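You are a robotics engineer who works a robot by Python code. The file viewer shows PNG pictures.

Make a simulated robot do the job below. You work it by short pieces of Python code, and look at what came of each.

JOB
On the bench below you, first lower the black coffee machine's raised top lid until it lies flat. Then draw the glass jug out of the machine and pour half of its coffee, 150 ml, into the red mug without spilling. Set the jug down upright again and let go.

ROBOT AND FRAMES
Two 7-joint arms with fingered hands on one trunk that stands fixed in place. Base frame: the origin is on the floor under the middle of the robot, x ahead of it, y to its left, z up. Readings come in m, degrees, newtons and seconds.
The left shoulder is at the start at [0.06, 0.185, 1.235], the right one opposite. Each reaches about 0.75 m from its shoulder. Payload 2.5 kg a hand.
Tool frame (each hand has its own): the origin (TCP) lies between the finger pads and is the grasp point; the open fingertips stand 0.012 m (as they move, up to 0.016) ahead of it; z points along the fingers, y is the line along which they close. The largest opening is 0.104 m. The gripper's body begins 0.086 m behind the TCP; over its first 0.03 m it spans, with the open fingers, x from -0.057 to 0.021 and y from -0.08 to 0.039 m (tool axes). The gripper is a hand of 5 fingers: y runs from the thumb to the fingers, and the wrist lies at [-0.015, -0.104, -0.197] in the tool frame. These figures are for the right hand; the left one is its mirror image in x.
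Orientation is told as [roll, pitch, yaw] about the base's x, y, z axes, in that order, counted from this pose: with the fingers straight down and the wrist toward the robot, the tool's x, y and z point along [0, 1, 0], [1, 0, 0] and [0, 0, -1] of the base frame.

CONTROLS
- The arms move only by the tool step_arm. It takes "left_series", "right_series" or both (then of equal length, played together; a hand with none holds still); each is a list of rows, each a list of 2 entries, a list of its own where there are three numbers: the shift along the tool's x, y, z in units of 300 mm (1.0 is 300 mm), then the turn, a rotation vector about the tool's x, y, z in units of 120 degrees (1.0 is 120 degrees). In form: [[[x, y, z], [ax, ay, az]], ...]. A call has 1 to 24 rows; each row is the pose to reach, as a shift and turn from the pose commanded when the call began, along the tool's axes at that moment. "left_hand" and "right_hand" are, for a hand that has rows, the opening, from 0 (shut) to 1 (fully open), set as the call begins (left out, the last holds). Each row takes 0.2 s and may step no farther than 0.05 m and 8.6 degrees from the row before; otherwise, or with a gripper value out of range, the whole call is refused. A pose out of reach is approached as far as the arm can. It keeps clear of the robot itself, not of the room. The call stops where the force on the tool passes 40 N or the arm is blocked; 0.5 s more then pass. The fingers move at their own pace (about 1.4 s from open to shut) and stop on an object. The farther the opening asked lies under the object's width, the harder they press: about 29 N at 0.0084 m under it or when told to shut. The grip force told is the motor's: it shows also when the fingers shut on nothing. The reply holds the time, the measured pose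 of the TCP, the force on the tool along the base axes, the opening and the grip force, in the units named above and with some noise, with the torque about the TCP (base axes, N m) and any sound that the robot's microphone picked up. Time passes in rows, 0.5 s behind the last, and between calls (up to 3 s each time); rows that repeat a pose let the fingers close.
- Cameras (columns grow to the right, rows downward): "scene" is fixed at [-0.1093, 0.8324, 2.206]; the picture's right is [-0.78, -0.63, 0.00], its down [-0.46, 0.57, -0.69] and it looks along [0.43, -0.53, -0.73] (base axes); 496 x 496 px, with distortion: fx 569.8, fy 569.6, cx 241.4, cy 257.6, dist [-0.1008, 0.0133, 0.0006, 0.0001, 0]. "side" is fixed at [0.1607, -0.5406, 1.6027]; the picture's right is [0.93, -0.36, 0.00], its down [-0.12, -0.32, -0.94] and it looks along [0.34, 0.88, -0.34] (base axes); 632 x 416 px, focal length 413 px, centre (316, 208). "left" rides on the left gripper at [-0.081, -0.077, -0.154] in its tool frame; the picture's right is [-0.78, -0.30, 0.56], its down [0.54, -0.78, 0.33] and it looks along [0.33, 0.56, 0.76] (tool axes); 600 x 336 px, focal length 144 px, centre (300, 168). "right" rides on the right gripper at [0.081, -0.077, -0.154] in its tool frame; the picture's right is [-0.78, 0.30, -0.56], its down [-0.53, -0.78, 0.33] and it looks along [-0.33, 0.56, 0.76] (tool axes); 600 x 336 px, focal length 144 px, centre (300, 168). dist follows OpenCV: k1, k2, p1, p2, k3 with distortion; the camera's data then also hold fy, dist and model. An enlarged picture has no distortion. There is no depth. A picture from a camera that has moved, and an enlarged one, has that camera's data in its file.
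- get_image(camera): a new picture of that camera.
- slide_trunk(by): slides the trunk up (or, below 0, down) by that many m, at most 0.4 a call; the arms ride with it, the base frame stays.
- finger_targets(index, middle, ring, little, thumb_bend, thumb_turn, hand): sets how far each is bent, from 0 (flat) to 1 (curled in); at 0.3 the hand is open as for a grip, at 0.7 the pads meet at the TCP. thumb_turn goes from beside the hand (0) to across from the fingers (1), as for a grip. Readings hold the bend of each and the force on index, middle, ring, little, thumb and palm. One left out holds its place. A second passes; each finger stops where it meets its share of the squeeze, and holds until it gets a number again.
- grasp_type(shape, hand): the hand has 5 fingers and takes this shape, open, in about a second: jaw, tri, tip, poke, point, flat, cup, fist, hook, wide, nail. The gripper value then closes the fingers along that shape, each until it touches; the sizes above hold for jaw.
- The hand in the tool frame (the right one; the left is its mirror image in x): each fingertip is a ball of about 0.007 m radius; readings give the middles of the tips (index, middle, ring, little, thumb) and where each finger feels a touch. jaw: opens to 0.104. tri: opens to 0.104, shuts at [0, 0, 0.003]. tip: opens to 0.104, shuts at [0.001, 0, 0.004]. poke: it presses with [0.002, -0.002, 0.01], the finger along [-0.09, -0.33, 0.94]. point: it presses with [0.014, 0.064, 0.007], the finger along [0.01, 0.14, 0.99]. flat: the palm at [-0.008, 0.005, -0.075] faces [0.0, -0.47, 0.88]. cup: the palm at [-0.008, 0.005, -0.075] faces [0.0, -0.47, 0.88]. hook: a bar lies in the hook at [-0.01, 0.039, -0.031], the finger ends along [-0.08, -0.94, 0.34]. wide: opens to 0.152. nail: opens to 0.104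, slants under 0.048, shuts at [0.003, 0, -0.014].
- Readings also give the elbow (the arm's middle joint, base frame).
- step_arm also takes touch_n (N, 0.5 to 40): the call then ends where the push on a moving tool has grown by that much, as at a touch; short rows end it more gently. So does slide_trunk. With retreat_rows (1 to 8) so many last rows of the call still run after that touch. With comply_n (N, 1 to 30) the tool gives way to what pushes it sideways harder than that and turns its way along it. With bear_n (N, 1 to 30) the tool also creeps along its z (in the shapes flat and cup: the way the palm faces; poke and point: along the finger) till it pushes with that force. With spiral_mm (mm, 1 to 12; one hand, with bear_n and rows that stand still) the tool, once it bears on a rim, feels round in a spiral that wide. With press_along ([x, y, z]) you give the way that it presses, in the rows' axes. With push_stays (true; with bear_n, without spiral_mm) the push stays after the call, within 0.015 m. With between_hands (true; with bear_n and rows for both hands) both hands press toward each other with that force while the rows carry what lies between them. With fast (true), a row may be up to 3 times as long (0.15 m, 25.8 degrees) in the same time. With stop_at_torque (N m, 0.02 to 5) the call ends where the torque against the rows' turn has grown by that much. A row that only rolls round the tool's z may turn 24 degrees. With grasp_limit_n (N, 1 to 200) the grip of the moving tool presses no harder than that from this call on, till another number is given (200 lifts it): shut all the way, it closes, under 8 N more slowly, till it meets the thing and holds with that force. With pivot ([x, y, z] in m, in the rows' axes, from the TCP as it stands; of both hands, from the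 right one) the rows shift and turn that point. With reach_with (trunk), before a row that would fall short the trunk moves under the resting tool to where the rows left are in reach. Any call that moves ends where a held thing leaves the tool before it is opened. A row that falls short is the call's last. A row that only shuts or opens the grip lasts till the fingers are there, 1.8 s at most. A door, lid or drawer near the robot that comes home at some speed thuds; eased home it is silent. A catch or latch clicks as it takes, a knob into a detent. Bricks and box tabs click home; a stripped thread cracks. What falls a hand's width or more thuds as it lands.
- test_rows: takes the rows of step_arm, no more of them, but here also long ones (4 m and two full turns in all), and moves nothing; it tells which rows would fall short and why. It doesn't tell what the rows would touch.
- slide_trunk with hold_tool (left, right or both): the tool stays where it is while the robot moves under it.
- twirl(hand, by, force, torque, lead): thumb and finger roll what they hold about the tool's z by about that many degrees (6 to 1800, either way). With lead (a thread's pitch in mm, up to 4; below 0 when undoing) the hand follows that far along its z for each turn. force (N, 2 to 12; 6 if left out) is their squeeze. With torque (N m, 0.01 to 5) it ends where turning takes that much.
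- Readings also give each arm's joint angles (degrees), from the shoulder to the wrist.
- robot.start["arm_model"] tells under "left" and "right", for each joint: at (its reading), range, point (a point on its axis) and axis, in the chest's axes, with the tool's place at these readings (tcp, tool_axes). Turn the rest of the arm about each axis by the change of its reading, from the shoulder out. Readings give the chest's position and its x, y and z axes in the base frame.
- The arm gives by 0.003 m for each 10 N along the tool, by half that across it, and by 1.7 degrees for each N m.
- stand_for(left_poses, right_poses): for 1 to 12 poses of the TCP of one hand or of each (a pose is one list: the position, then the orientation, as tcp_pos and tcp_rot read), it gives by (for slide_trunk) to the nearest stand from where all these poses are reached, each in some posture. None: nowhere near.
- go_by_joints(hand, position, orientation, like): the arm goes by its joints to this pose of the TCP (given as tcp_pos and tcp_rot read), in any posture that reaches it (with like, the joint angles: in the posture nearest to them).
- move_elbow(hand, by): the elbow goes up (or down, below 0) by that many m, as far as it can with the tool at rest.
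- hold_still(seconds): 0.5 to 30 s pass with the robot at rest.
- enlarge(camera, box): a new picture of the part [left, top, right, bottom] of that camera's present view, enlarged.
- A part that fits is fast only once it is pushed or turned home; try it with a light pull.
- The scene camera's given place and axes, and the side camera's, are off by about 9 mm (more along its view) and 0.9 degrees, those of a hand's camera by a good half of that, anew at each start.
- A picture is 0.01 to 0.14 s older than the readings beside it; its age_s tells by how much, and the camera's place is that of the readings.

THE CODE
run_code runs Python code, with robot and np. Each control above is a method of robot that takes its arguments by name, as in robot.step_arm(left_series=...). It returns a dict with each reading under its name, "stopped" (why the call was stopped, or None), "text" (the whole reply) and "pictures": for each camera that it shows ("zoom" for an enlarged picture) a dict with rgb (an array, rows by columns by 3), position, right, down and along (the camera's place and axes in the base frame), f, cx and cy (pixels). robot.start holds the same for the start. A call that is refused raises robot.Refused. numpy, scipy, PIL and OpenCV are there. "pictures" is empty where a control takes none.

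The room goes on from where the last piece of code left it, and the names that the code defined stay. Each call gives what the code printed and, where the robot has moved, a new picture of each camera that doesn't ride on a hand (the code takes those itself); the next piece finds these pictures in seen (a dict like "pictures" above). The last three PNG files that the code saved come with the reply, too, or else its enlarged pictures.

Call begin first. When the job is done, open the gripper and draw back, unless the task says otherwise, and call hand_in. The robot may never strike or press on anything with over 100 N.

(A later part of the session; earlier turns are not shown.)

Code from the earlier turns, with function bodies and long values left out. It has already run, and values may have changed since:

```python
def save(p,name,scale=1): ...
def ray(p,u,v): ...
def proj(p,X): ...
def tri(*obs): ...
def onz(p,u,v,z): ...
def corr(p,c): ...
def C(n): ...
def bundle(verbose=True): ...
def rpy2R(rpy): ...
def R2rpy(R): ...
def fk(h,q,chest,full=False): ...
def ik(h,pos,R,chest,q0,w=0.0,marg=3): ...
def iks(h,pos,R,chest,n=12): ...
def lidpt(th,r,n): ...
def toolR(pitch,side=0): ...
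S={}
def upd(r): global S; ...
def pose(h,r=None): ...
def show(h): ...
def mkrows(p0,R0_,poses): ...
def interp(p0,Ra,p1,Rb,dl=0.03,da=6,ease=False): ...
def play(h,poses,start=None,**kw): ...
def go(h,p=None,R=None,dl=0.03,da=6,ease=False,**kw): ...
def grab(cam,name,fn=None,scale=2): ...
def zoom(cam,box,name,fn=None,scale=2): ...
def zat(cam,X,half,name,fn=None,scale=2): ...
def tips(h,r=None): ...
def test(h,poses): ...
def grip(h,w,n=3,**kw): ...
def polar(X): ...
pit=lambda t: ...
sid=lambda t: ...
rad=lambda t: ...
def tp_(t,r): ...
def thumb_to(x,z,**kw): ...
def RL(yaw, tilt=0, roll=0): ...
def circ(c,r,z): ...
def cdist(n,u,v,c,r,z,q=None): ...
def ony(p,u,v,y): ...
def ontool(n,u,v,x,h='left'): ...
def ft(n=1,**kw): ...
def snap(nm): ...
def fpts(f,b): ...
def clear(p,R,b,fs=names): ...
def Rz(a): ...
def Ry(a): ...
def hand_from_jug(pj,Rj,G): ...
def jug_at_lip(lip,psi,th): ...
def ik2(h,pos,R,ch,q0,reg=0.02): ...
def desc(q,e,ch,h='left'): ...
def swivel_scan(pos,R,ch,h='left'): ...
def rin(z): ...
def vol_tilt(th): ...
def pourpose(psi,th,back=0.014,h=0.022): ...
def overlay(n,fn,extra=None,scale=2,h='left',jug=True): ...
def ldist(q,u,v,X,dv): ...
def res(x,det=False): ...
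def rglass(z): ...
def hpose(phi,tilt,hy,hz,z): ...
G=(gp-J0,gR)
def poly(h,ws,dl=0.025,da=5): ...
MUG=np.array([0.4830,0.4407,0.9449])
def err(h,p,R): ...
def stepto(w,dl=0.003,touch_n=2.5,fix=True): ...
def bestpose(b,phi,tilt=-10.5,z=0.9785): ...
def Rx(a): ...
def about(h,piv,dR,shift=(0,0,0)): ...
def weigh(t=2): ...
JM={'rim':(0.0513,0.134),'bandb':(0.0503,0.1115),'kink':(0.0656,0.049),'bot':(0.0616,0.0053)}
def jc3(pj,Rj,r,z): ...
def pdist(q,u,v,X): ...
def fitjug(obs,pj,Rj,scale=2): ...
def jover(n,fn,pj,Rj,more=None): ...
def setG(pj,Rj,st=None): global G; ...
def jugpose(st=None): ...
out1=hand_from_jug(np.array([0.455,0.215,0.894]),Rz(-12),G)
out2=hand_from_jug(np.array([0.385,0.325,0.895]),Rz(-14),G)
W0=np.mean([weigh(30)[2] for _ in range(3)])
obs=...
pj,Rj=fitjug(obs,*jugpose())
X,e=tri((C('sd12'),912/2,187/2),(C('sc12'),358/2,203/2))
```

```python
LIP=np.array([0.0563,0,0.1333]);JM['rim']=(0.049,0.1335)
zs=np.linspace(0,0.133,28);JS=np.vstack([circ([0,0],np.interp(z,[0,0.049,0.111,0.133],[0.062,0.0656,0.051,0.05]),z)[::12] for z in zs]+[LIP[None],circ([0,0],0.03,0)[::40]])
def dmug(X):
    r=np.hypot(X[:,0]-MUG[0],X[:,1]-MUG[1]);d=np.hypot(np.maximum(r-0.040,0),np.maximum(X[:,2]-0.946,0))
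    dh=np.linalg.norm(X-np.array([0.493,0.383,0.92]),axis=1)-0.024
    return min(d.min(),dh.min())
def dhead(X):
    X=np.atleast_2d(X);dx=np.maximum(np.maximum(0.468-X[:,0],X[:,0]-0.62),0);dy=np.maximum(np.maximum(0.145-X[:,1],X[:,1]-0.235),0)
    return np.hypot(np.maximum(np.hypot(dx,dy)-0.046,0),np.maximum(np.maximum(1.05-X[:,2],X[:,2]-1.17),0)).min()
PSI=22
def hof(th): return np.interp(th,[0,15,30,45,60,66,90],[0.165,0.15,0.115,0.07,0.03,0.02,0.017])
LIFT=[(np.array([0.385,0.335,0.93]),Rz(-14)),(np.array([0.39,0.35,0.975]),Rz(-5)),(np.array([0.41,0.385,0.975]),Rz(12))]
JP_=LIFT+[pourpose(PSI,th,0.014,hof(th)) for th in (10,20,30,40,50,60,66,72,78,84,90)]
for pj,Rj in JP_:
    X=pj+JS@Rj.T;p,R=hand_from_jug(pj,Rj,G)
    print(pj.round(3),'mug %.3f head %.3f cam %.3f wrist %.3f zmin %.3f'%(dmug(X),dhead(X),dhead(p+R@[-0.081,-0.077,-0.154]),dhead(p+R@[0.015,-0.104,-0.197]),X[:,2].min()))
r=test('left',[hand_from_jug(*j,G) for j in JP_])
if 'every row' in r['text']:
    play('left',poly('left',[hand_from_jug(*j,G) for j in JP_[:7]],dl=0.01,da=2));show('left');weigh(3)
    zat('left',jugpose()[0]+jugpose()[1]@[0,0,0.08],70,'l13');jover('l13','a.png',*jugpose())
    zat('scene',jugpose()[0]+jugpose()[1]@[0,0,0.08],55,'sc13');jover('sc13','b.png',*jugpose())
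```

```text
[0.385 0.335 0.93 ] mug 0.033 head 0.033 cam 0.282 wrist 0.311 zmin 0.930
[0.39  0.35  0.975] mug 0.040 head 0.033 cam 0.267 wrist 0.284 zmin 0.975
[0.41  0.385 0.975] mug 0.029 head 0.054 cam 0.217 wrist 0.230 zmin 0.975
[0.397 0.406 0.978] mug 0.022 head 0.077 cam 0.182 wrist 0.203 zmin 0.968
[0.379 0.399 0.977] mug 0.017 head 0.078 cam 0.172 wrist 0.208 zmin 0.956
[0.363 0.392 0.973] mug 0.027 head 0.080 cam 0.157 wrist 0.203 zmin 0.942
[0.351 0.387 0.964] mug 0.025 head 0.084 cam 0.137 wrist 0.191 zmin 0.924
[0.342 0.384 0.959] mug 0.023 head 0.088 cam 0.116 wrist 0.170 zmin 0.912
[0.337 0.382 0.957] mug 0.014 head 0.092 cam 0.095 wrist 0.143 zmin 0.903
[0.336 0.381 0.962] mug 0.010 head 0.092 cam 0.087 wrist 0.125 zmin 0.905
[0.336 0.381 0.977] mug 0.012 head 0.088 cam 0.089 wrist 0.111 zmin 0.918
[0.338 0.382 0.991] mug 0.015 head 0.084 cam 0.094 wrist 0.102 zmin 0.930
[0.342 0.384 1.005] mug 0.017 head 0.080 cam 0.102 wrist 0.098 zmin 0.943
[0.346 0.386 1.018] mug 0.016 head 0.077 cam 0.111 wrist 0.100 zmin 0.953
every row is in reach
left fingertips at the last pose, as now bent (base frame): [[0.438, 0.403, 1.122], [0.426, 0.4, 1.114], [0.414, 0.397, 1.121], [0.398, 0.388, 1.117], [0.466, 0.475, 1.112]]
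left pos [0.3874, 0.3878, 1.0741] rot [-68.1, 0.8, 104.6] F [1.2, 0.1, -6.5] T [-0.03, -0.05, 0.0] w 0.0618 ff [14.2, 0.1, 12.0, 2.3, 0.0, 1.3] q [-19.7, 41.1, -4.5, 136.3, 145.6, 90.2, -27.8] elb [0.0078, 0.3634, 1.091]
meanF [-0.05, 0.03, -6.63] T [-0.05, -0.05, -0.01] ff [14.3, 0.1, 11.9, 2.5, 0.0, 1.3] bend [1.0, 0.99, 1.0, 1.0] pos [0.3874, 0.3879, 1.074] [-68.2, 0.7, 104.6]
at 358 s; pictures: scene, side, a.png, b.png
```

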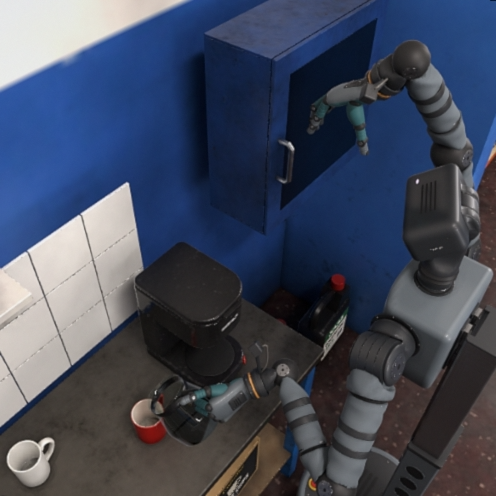

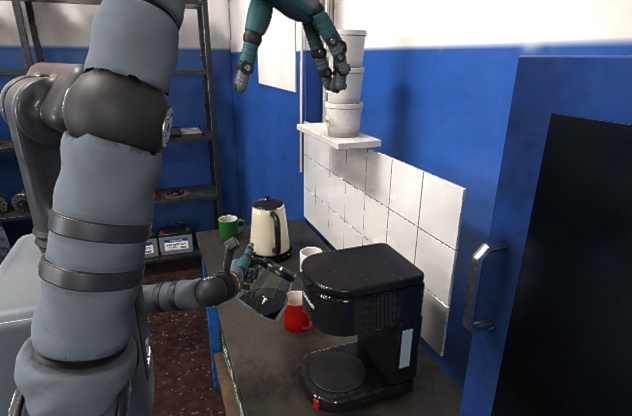

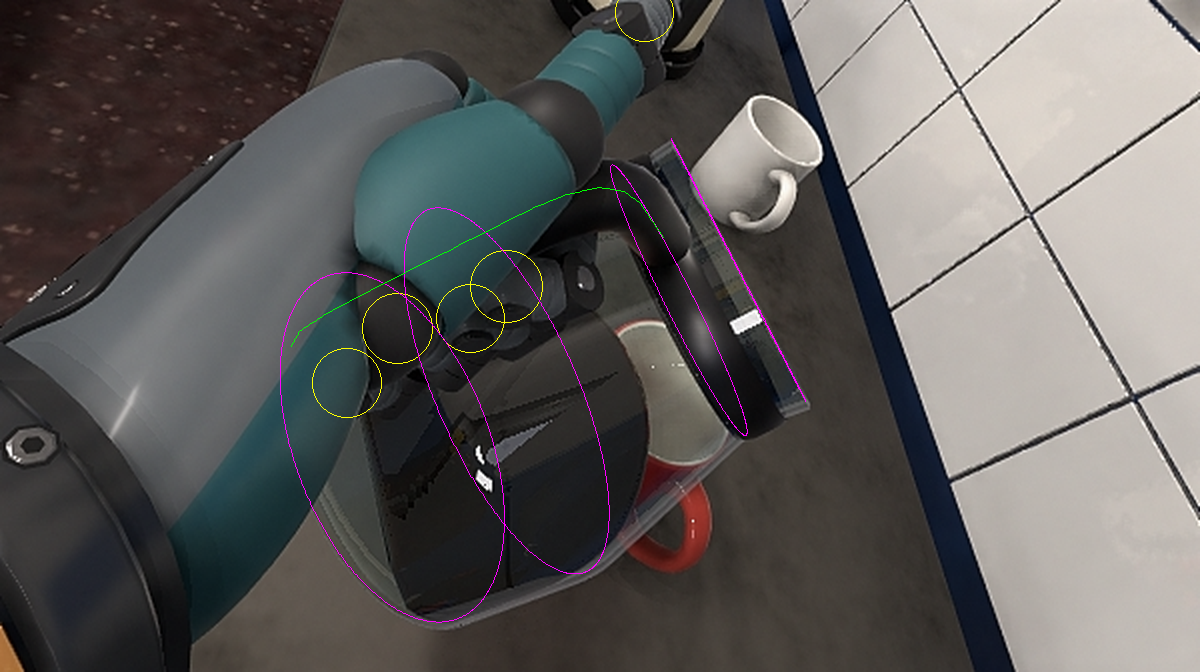

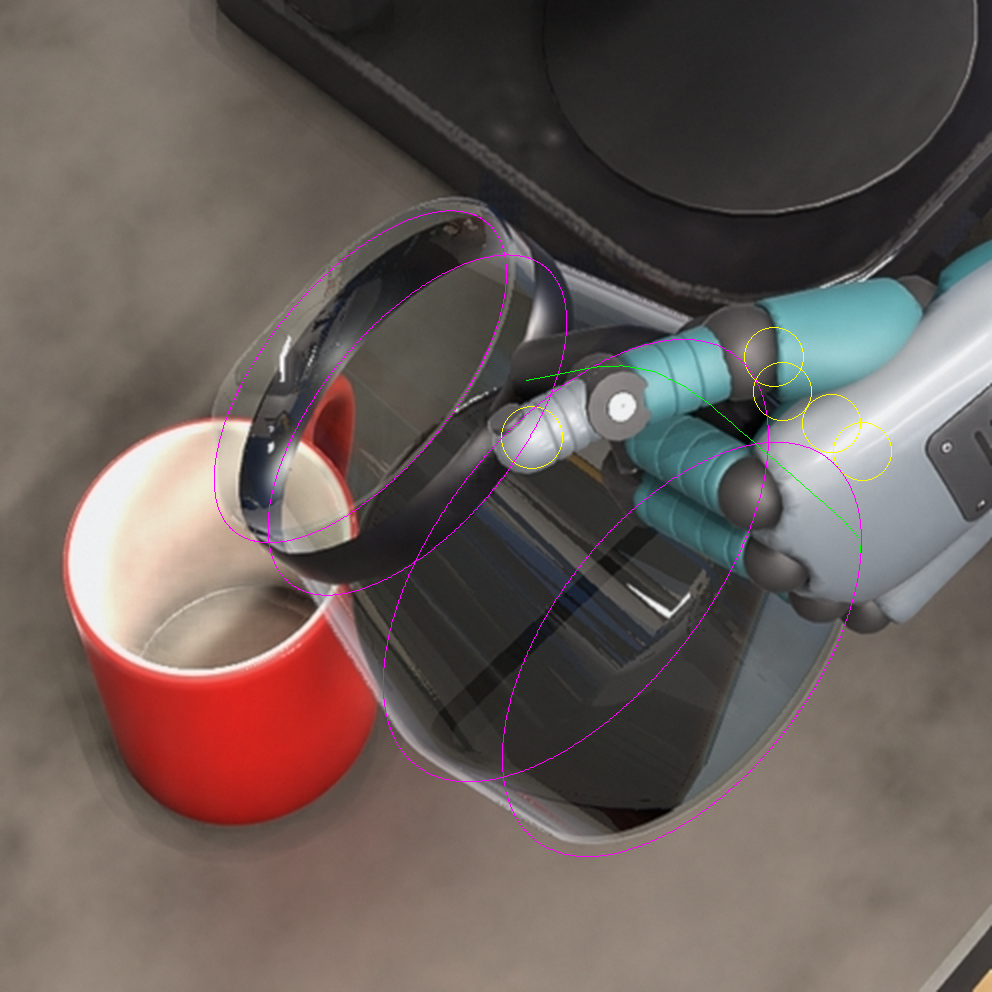

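```python
play('left',poly('left',[hand_from_jug(*pourpose(PSI,th,0.014,hof(th)+0.003),G) for th in (45,50,57)],dl=0.006,da=1.2));show('left');weigh(3)
def jinfo():
    pj,Rj=jugpose();L=pj+Rj@LIP;zj=Rj[:,2]
    print('tilt %.2f'%np.degrees(np.arccos(zj[2])),'head %.1f'%np.degrees(np.arctan2(zj[1],zj[0])),'roll %.1f'%np.degrees(np.arcsin(Rj[2,1])),'lip-mug',((L-MUG)*1000).round(1),'q',S['left_joint angles'],'elb',S['left_elbow'])
jinfo()
c=jugpose()[0]+jugpose()[1]@[0,0,0.09]
zat('left',c,65,'l14','a.png');zat('scene',c,50,'sc14','b.png');zat('side',c,40,'sd14','c.png')
```

```text
left pos [0.4042, 0.3945, 1.0552] rot [-51.1, 3.1, 105.5] F [0.8, -0.2, -6.3] T [-0.03, -0.17, 0.0] w 0.0618 ff [11.5, 0.0, 7.6, 2.7, 0.1, 0.7] q [-5.8, 23.7, 6.7, 132.4, 156.1, 95.1, -62.0] elb [0.053, 0.2969, 1.0434]
meanF [-0.08, 0.06, -6.65] T [-0.02, -0.14, 0.02] ff [11.5, 0.0, 7.5, 2.7, 0.0, 0.6] bend [1.0, 0.99, 1.0, 1.0] pos [0.4042, 0.3944, 1.0552] [-51.1, 3.1, 105.5]
tilt 57.01 head 22.2 roll -0.0 lip-mug [-11.6  -4.4  41. ] q [-5.8, 23.8, 6.6, 132.4, 156.1, 95.1, -61.9] elb [0.053, 0.2969, 1.0434]
at 365 s; pictures: scene, side, a.png, b.png, c.png
```

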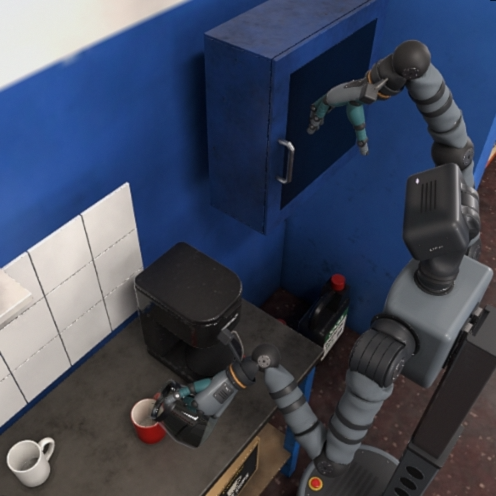

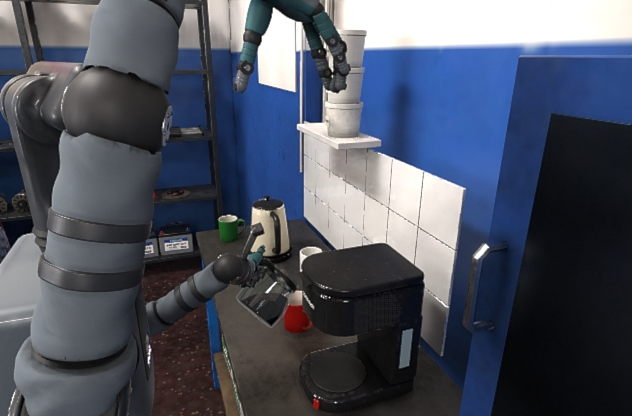

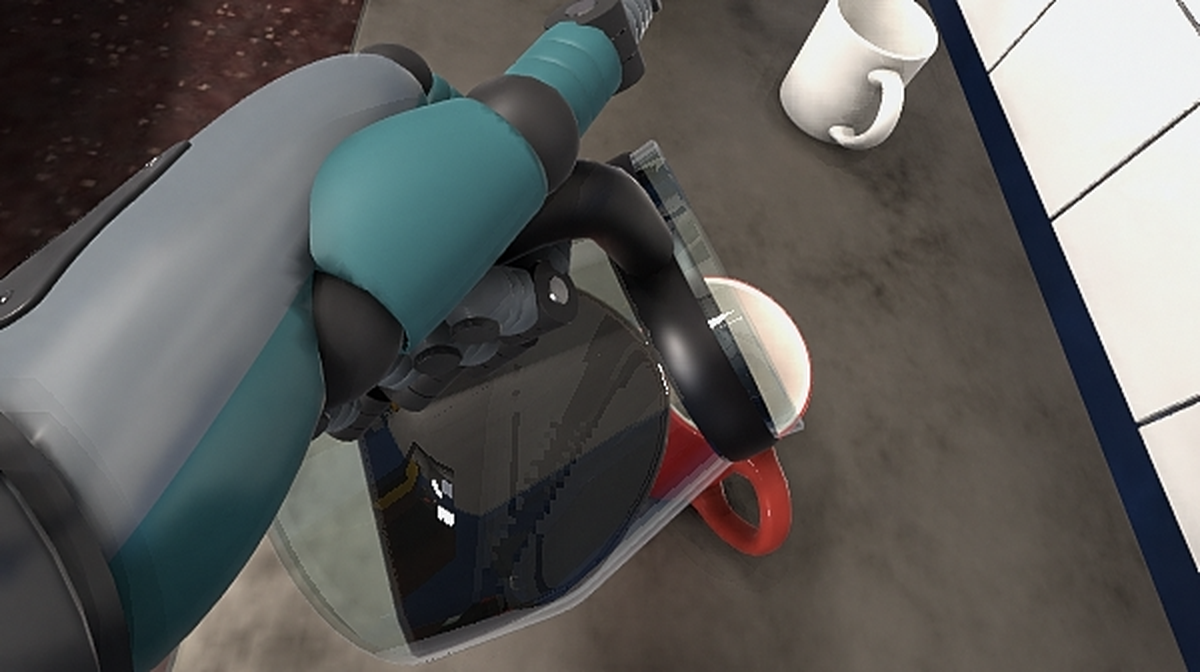

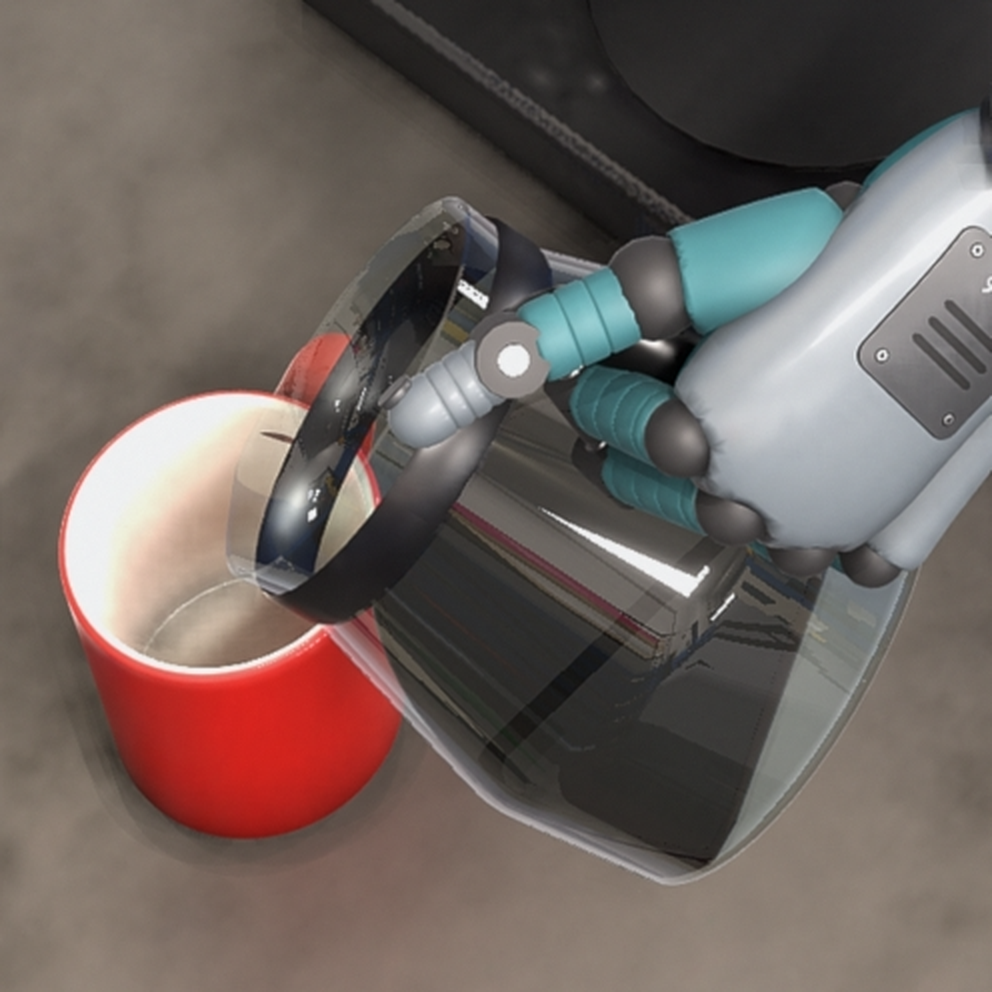

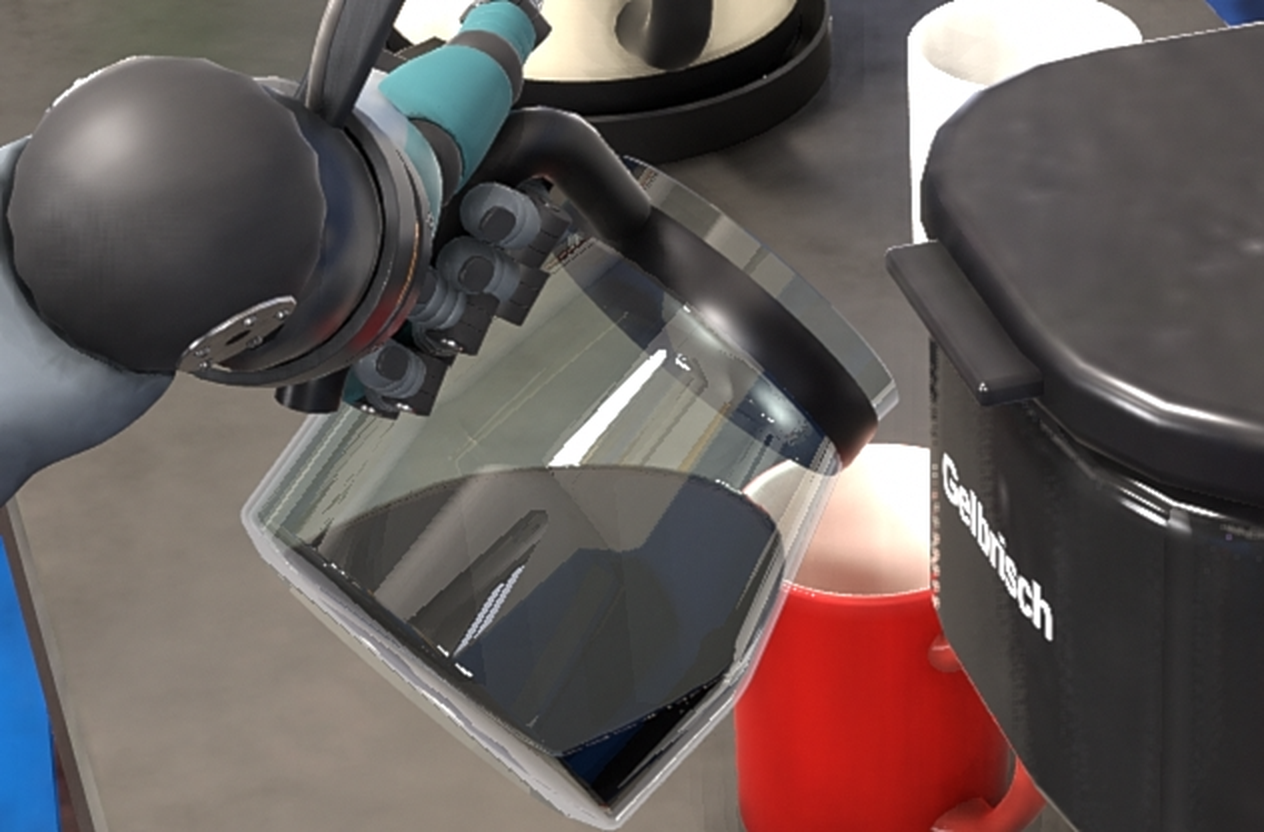

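```python
obs={'rim':[('l14',655,141),('l14',803,428),('sd14',630,156),('sd14',760,243),('sd14',898,395),('sc14',452,197),('sc14',228,555),('sc14',380,250)],
'bandb':[('l14',735,461),('l14',660,350),('sd14',838,468),('sd14',720,335),('sc14',335,623),('sc14',440,525),('sc14',550,265)],
'kink':[('l14',572,604),('sd14',748,683),('sc14',490,803)],'bot':[('l14',415,662),('l14',330,625),('l14',272,530),('sd14',243,515),('sd14',615,825),('sc14',690,880),('sc14',850,735),('sc14',915,590)],
'h':[('sd14',625,215),('sd14',585,165),('sd14',305,400),('l14',645,245),('l14',615,200)]}
pj0,Rj0=jugpose();pj,Rj=fitjug(obs,pj0,Rj0);print('lip shift',(pj+Rj@LIP-pj0-Rj0@LIP)*1000);setG(pj,Rj);jinfo()
def more(ball,line):
    pj,Rj=jugpose();ball(pj+Rj@LIP,0.002,(0,255,255));line(circ(MUG,0.036,MUG[2]),(0,255,255))
jover('l14','a.png',pj,Rj,more);jover('sc14','b.png',pj,Rj,more);jover('sd14','c.png',pj,Rj,more)
```

```text
res [0.1 1.4 0.7 0.1 0.4 0.  0.2 0.6 0.2 0.4 0.4 2.2 1.  1.1 0.3 0.3 3.2 0.1 0.1 0.1 1.5 0.  0.2 0.  2.3 0.7 0.8 1.1 0.3 0.6 1.3]
jug [0.3422 0.3805 0.9613] yaw,pitch,roll [19.7 55.5 -1.9]
lip shift [ 2.6449 -3.8254  4.3548]
G [-0.0417 -0.0113  0.1048] tool z in jug [ 0.9547 -0.1007  0.2799] x [ 0.2847  0.0361 -0.9579]
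tilt 55.56 head 22.0 roll -1.1 lip-mug [-8.9 -8.2 45.4] q [-5.8, 23.8, 6.6, 132.4, 156.1, 95.1, -61.9] elb [0.053, 0.2969, 1.0434]
at 365 s; pictures: a.png, b.png, c.png
```

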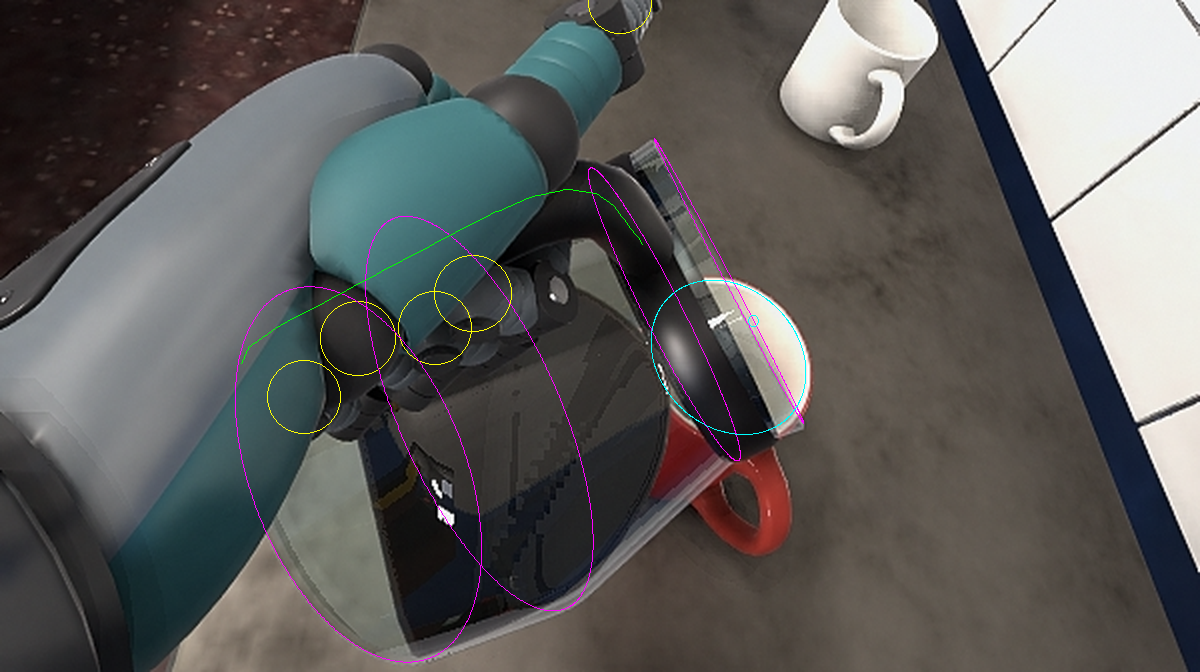

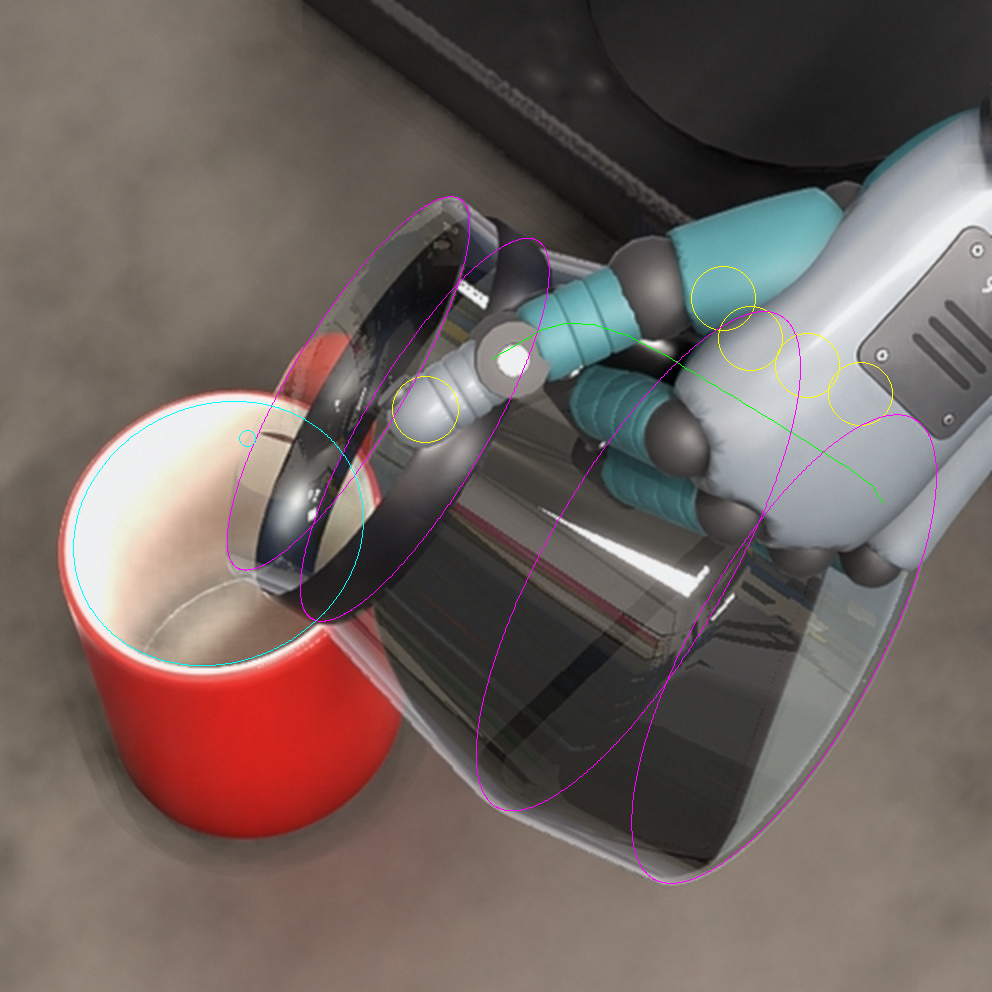

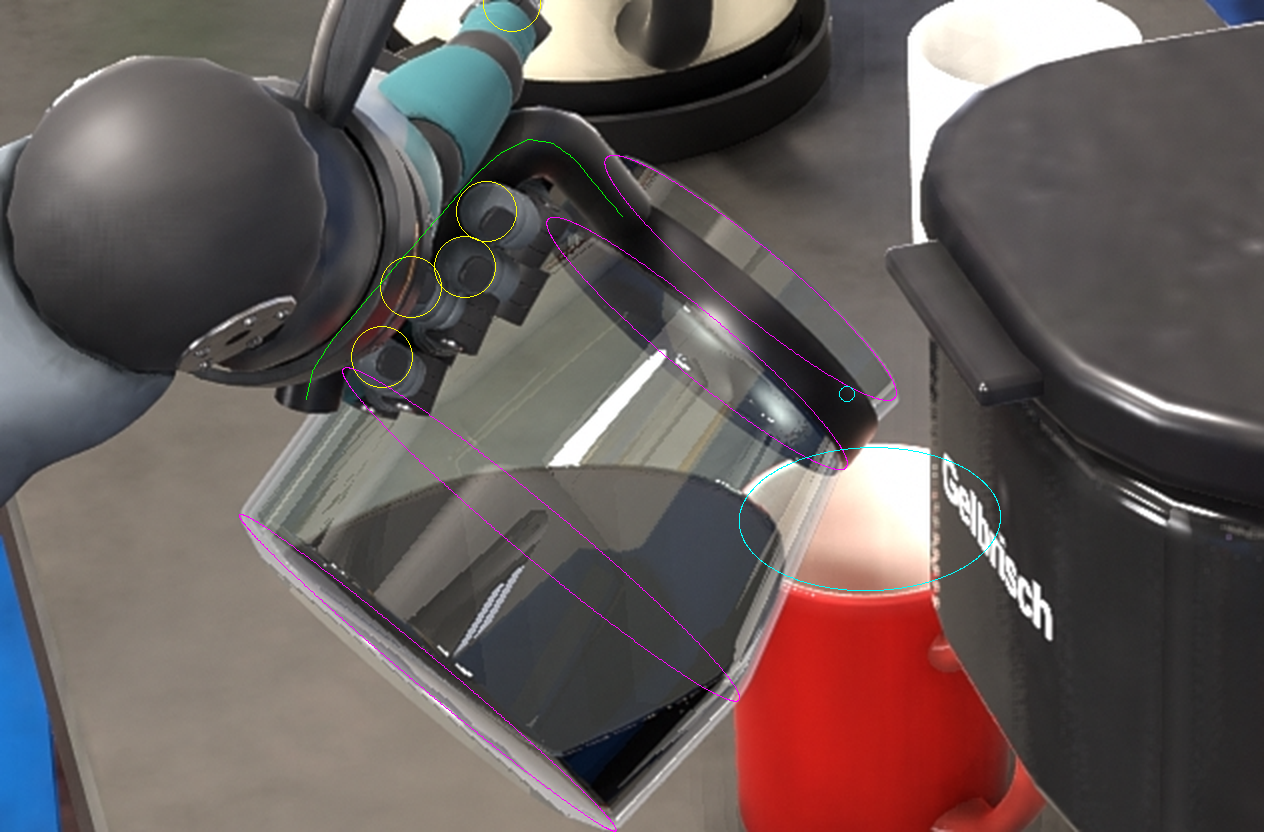

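```python
def tiltto(th,da=0.4,h=None,back=0.013):
    h=np.interp(th,[55,60,66,72,90],[0.042,0.03,0.021,0.018,0.016]) if h is None else h
    r=go('left',*hand_from_jug(*pourpose(PSI,th,back,h),G),dl=0.003,da=da);jinfo();return r
def ml(t=6):
    upd(robot.hold_still(seconds=t));v=(S['left_mean force'][2]-W0)/9.81*1000
    print('   poured ~%.0f ml'%v,S['left_mean force'],'ff',S['left_finger forces'],[l for l in S['text'].split('\n') if 'sound' in l]);return v
tiltto(60,1);tiltto(64,0.8);ml(20)
def looks(tag):
    c=MUG+[-0.02,-0.005,0.01]
    zat('left',c,36,'l'+tag,'a.png');zat('scene',c+[0,0,-0.01],38,'sc'+tag,'b.png');zat('side',c,32,'sd'+tag,'c.png')
for th in (66,68):
    tiltto(th)
    if ml(6)>12: break
looks('15')
```

```text
tilt 60.10 head 22.3 roll -0.3 lip-mug [-11.   -6.5  31.1] q [-1.2, 16.1, 9.8, 129.4, 152.8, 95.4, -72.4] elb [0.0748, 0.2628, 1.0302]
tilt 63.96 head 21.4 roll 0.3 lip-mug [-13.6  -4.9  24. ] q [3.0, 13.3, 12.3, 127.3, 152.6, 97.1, -79.9] elb [0.0935, 0.2517, 1.0288]
   poured ~2 ml [0.03, 0.04, -6.68] ff [9.8, 0.1, 7.4, 3.1, 0.1, 0.4] []
tilt 66.18 head 22.1 roll 0.1 lip-mug [-12.9  -4.7  20.9] q [5.8, 13.7, 11.9, 125.5, 152.7, 99.8, -81.3] elb [0.1114, 0.2551, 1.0329]
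   poured ~1 ml [0.03, -0.06, -6.69] ff [9.2, 0.0, 7.4, 3.3, 0.0, 0.3] []
STOPPED: stopped in row 5 (left hand): the held thing left the tool; the commanded pose is now the measured one
tilt 67.13 head 22.3 roll -0.4 lip-mug [-11.4  -3.9  17.9] q [7.1, 12.7, 12.8, 124.3, 152.7, 99.9, -82.9] elb [0.1137, 0.2498, 1.0326]
   poured ~8 ml [-0.02, 0.01, -6.62] ff [8.9, 0.1, 7.5, 3.5, 0.1, 0.3] []
at 403 s; pictures: scene, side, a.png, b.png, c.png
```

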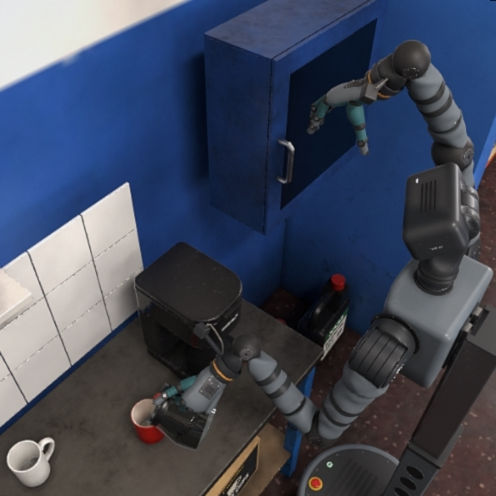

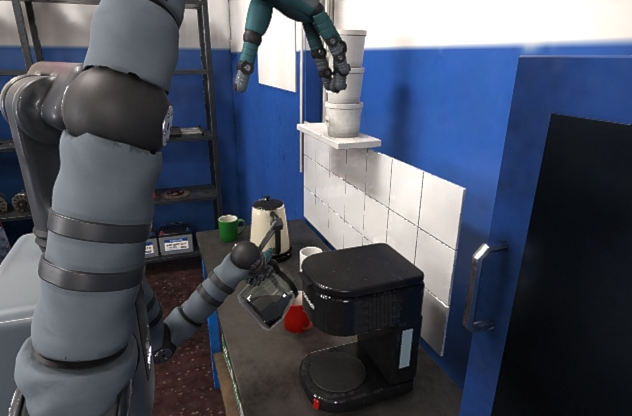

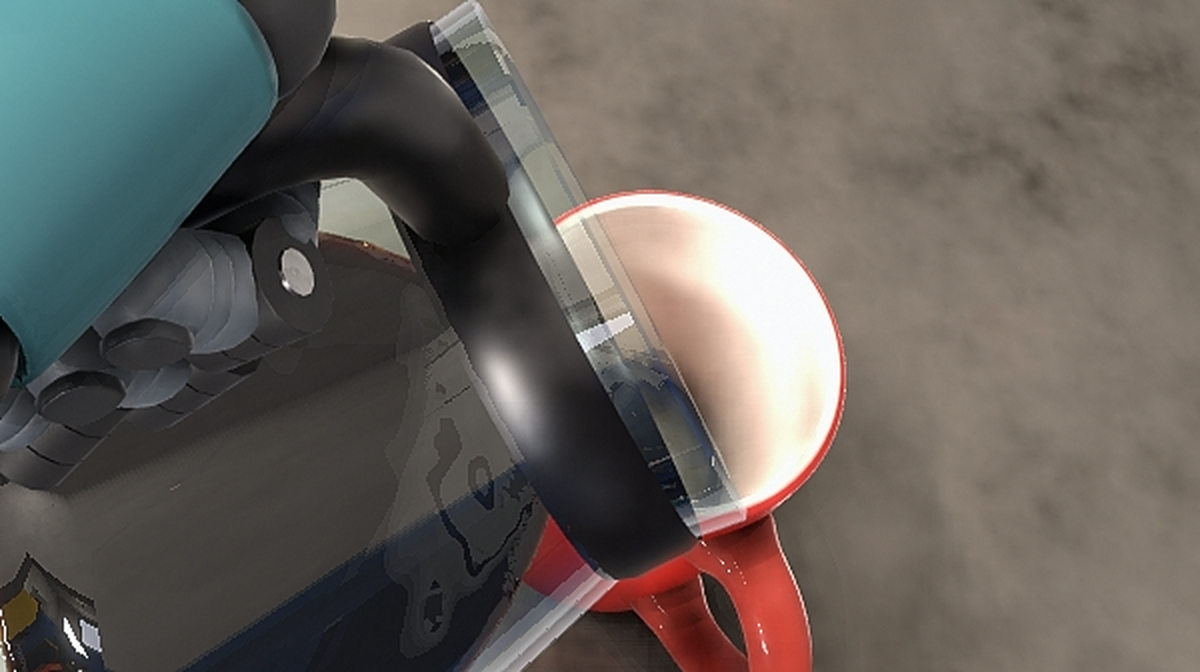

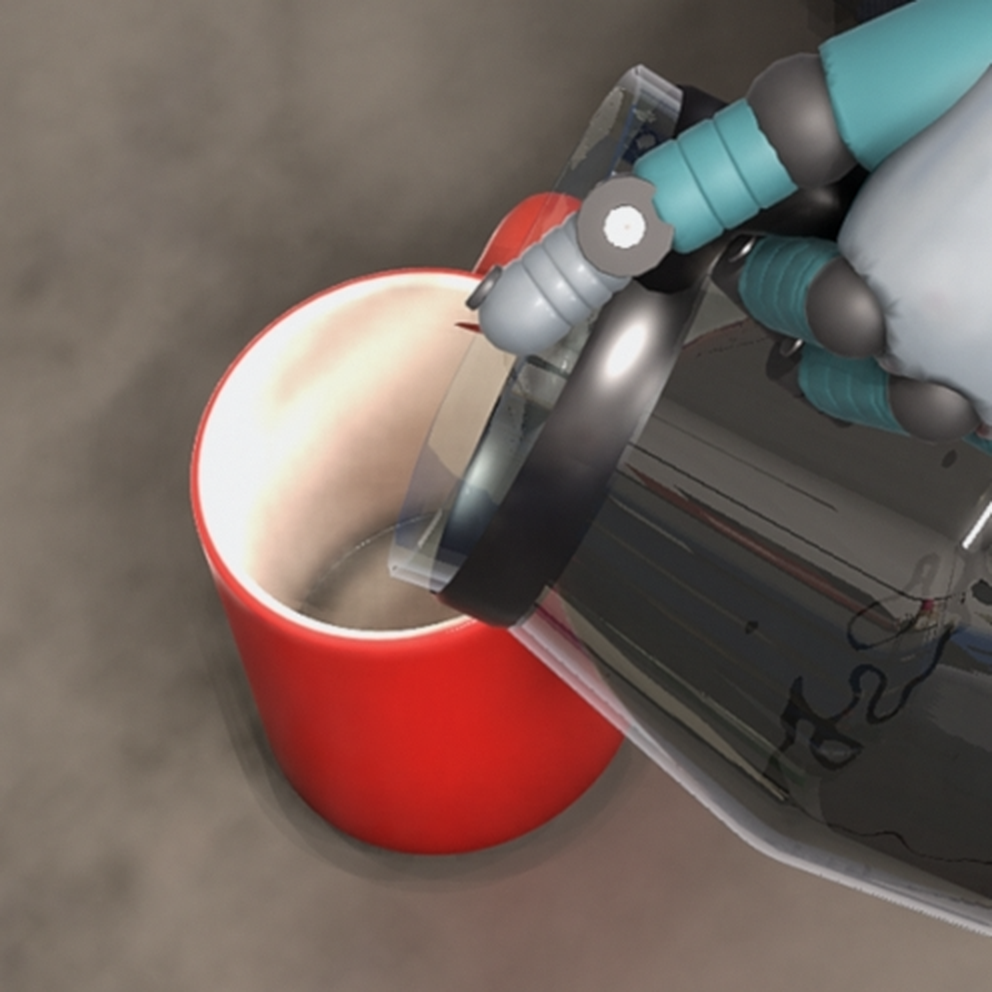

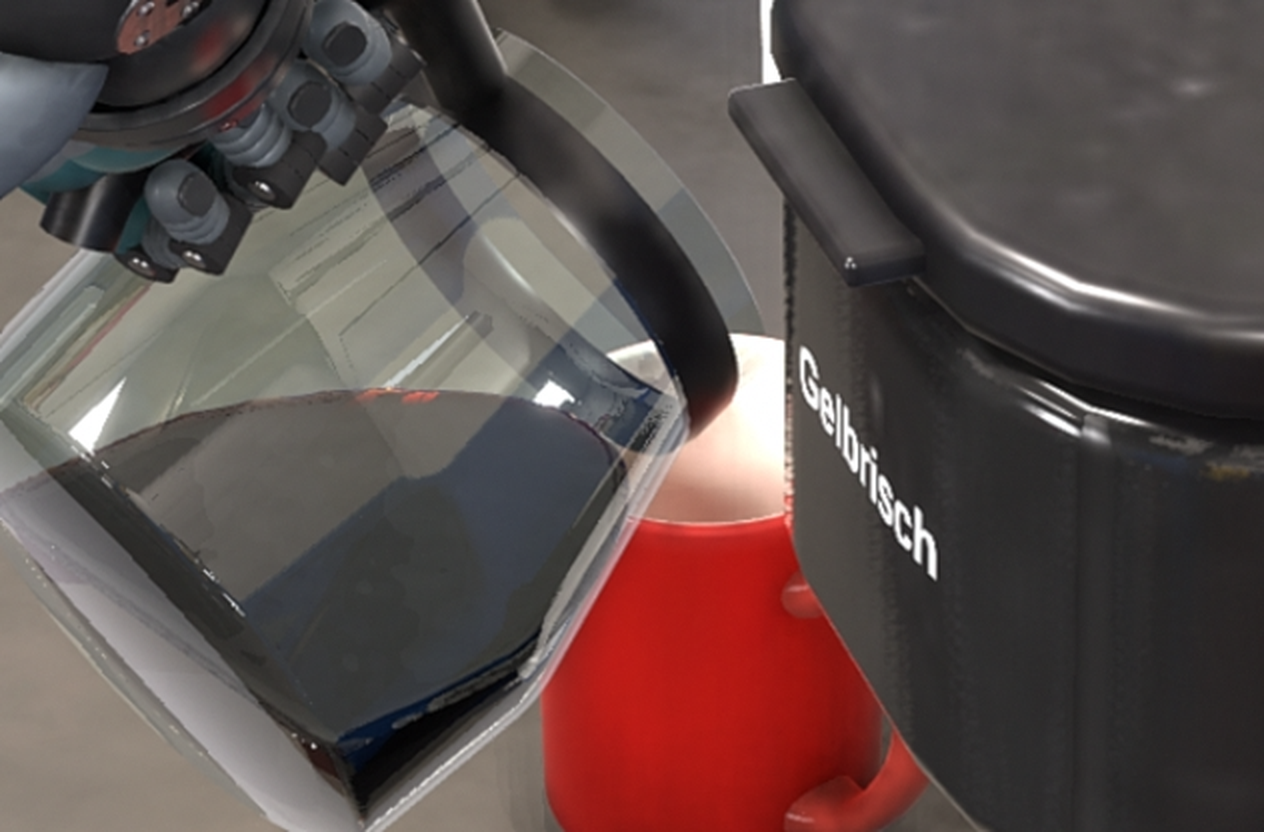

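```python
print(S['text'][:800])
jover('l15','a.png',*jugpose(),more);jover('sc15','b.png',*jugpose(),more);jover('sd15','c.png',*jugpose(),more)
```

```text
clock: 403.0
left_tcp_pos: [0.4164, 0.4026, 1.0416]
left_tcp_rot: [-39.5, 3.6, 106.8]
left_wrist_force: [0.3, -0.9, -5.7]
left_mean force: [-0.02, 0.01, -6.62]
left_ft_torque: [0.02, -0.25, 0.0]
left_grip_width: 0.0618
left_finger_force: 9.8
left_shape: fingers
left_bend: [1.0, 0.99, 1.0, 1.0, 0.77, 0.14]
left_finger forces: [8.9, 0.1, 7.5, 3.5, 0.1, 0.3]
left_fingertips: [[-0.0038, -0.0116, -0.0592], [0.0104, -0.0108, -0.0559], [0.0202, -0.0102, -0.0667], [0.0375, -0.0142, -0.0666], [-0.0482, 0.0478, -0.0409]]
left_touch: [[-0.0104, 0.0051, -0.0409], -, [0.0193, -0.0074, -0.062], [0.0479, 0.0092, -0.068], -]
left_joint angles: [7.1, 12.7, 12.8, 124.2, 152.7, 99.8, -82.9]
left_elbow: [0.1137, 0.2498, 1.0326]
right_tcp_pos: [0.3239, -0.0177, 1.5622]
right_tcp_rot: [0.0, 0.2, -0.1]
right_wri
at 403 s; pictures: a.png, b.png, c.png
```

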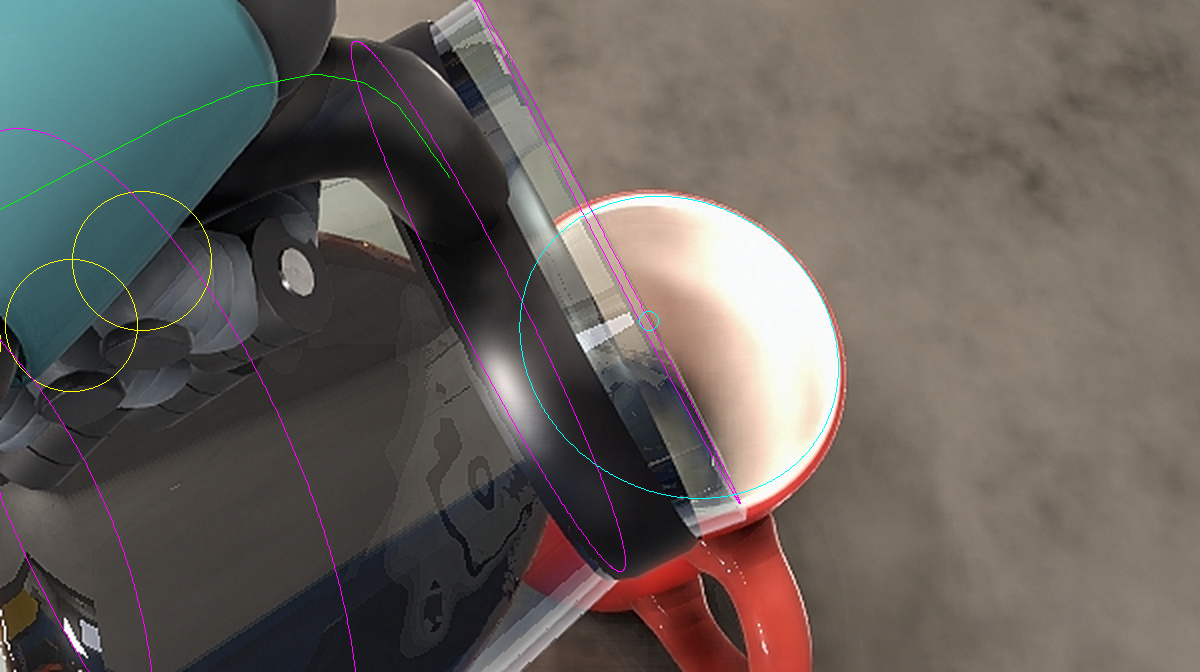

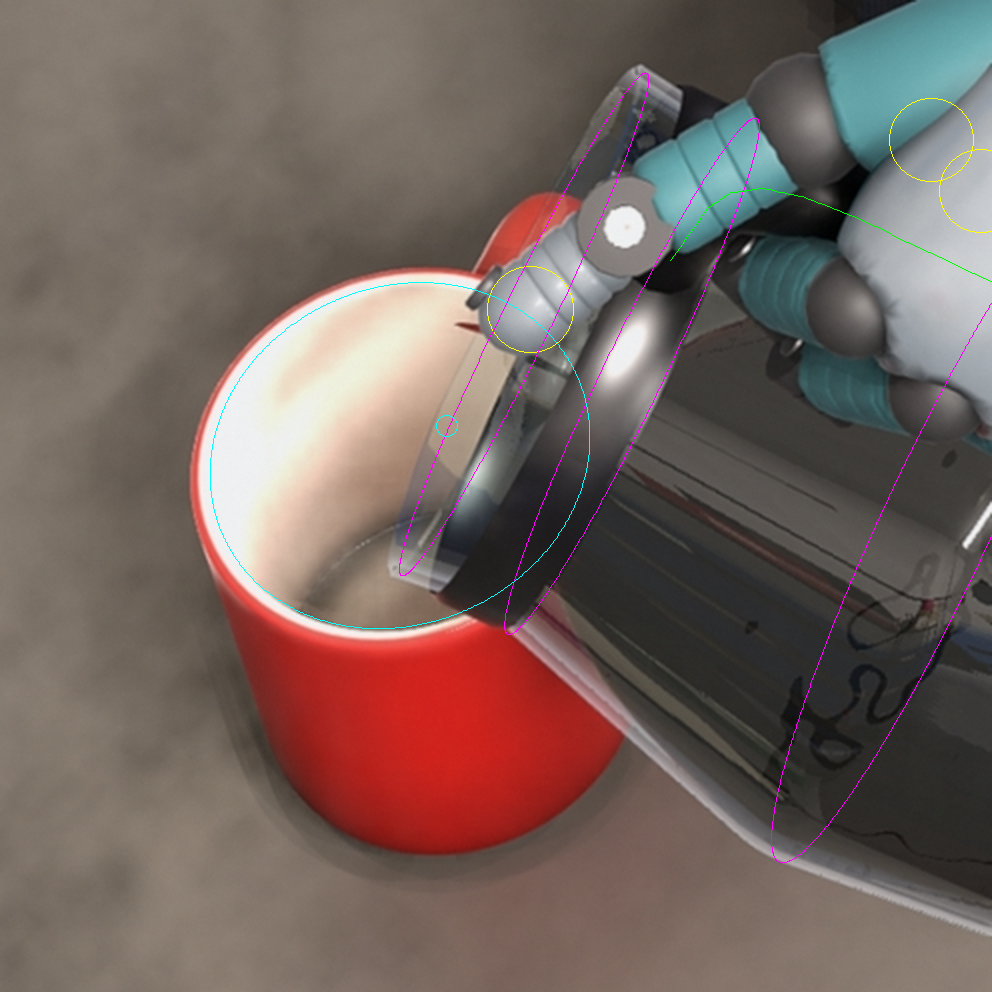

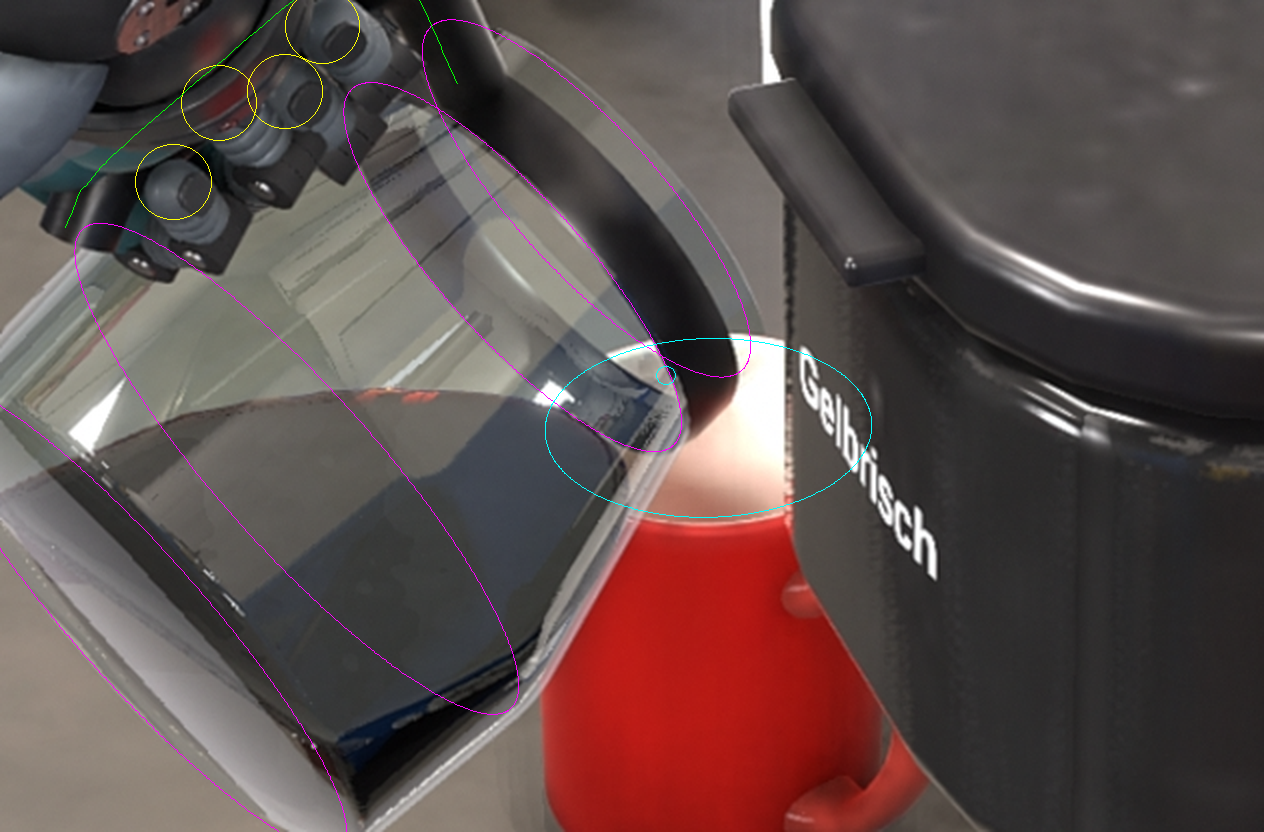

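```python
LOG=[]
for th in (68.5,70,71.5,73,74.5):
    tiltto(th,da=0.3,h=0.019,back=0.014)
    v=ml(8);LOG.append((th,v))
    if v>16: break
looks('16')
```

```text
tilt 68.30 head 22.1 roll -0.0 lip-mug [-11.6  -5.8  18.3] q [8.4, 13.1, 12.3, 124.0, 152.4, 101.8, -84.1] elb [0.1177, 0.2507, 1.0295]
   poured ~2 ml [-0.05, 0.09, -6.68] ff [8.7, 0.0, 7.4, 3.6, 0.0, 0.1] []
tilt 69.90 head 22.0 roll 0.0 lip-mug [-13.6  -4.2  20.3] q [11.2, 10.7, 14.1, 123.3, 150.6, 102.6, -88.9] elb [0.1297, 0.2396, 1.031]
   poured ~-2 ml [-0.01, 0.02, -6.72] ff [8.5, 0.0, 7.4, 3.6, 0.0, 0.1] []
tilt 71.29 head 22.0 roll 0.1 lip-mug [-13.   -4.8  19. ] q [13.0, 11.1, 13.9, 121.8, 150.6, 104.1, -90.0] elb [0.1359, 0.2433, 1.0333]
   poured ~-1 ml [0.11, -0.11, -6.71] ff [7.9, 0.1, 7.4, 3.8, 0.0, 0.1] []
tilt 73.01 head 21.8 roll -0.1 lip-mug [-12.   -6.1  19.2] q [14.8, 11.7, 14.0, 120.7, 151.0, 105.9, -91.6] elb [0.1451, 0.2452, 1.04]
   poured ~21 ml [0.04, 0.03, -6.49] ff [8.0, 0.0, 8.0, 4.1, 0.0, 0.1] []
at 444 s; pictures: scene, side, a.png, b.png, c.png
```

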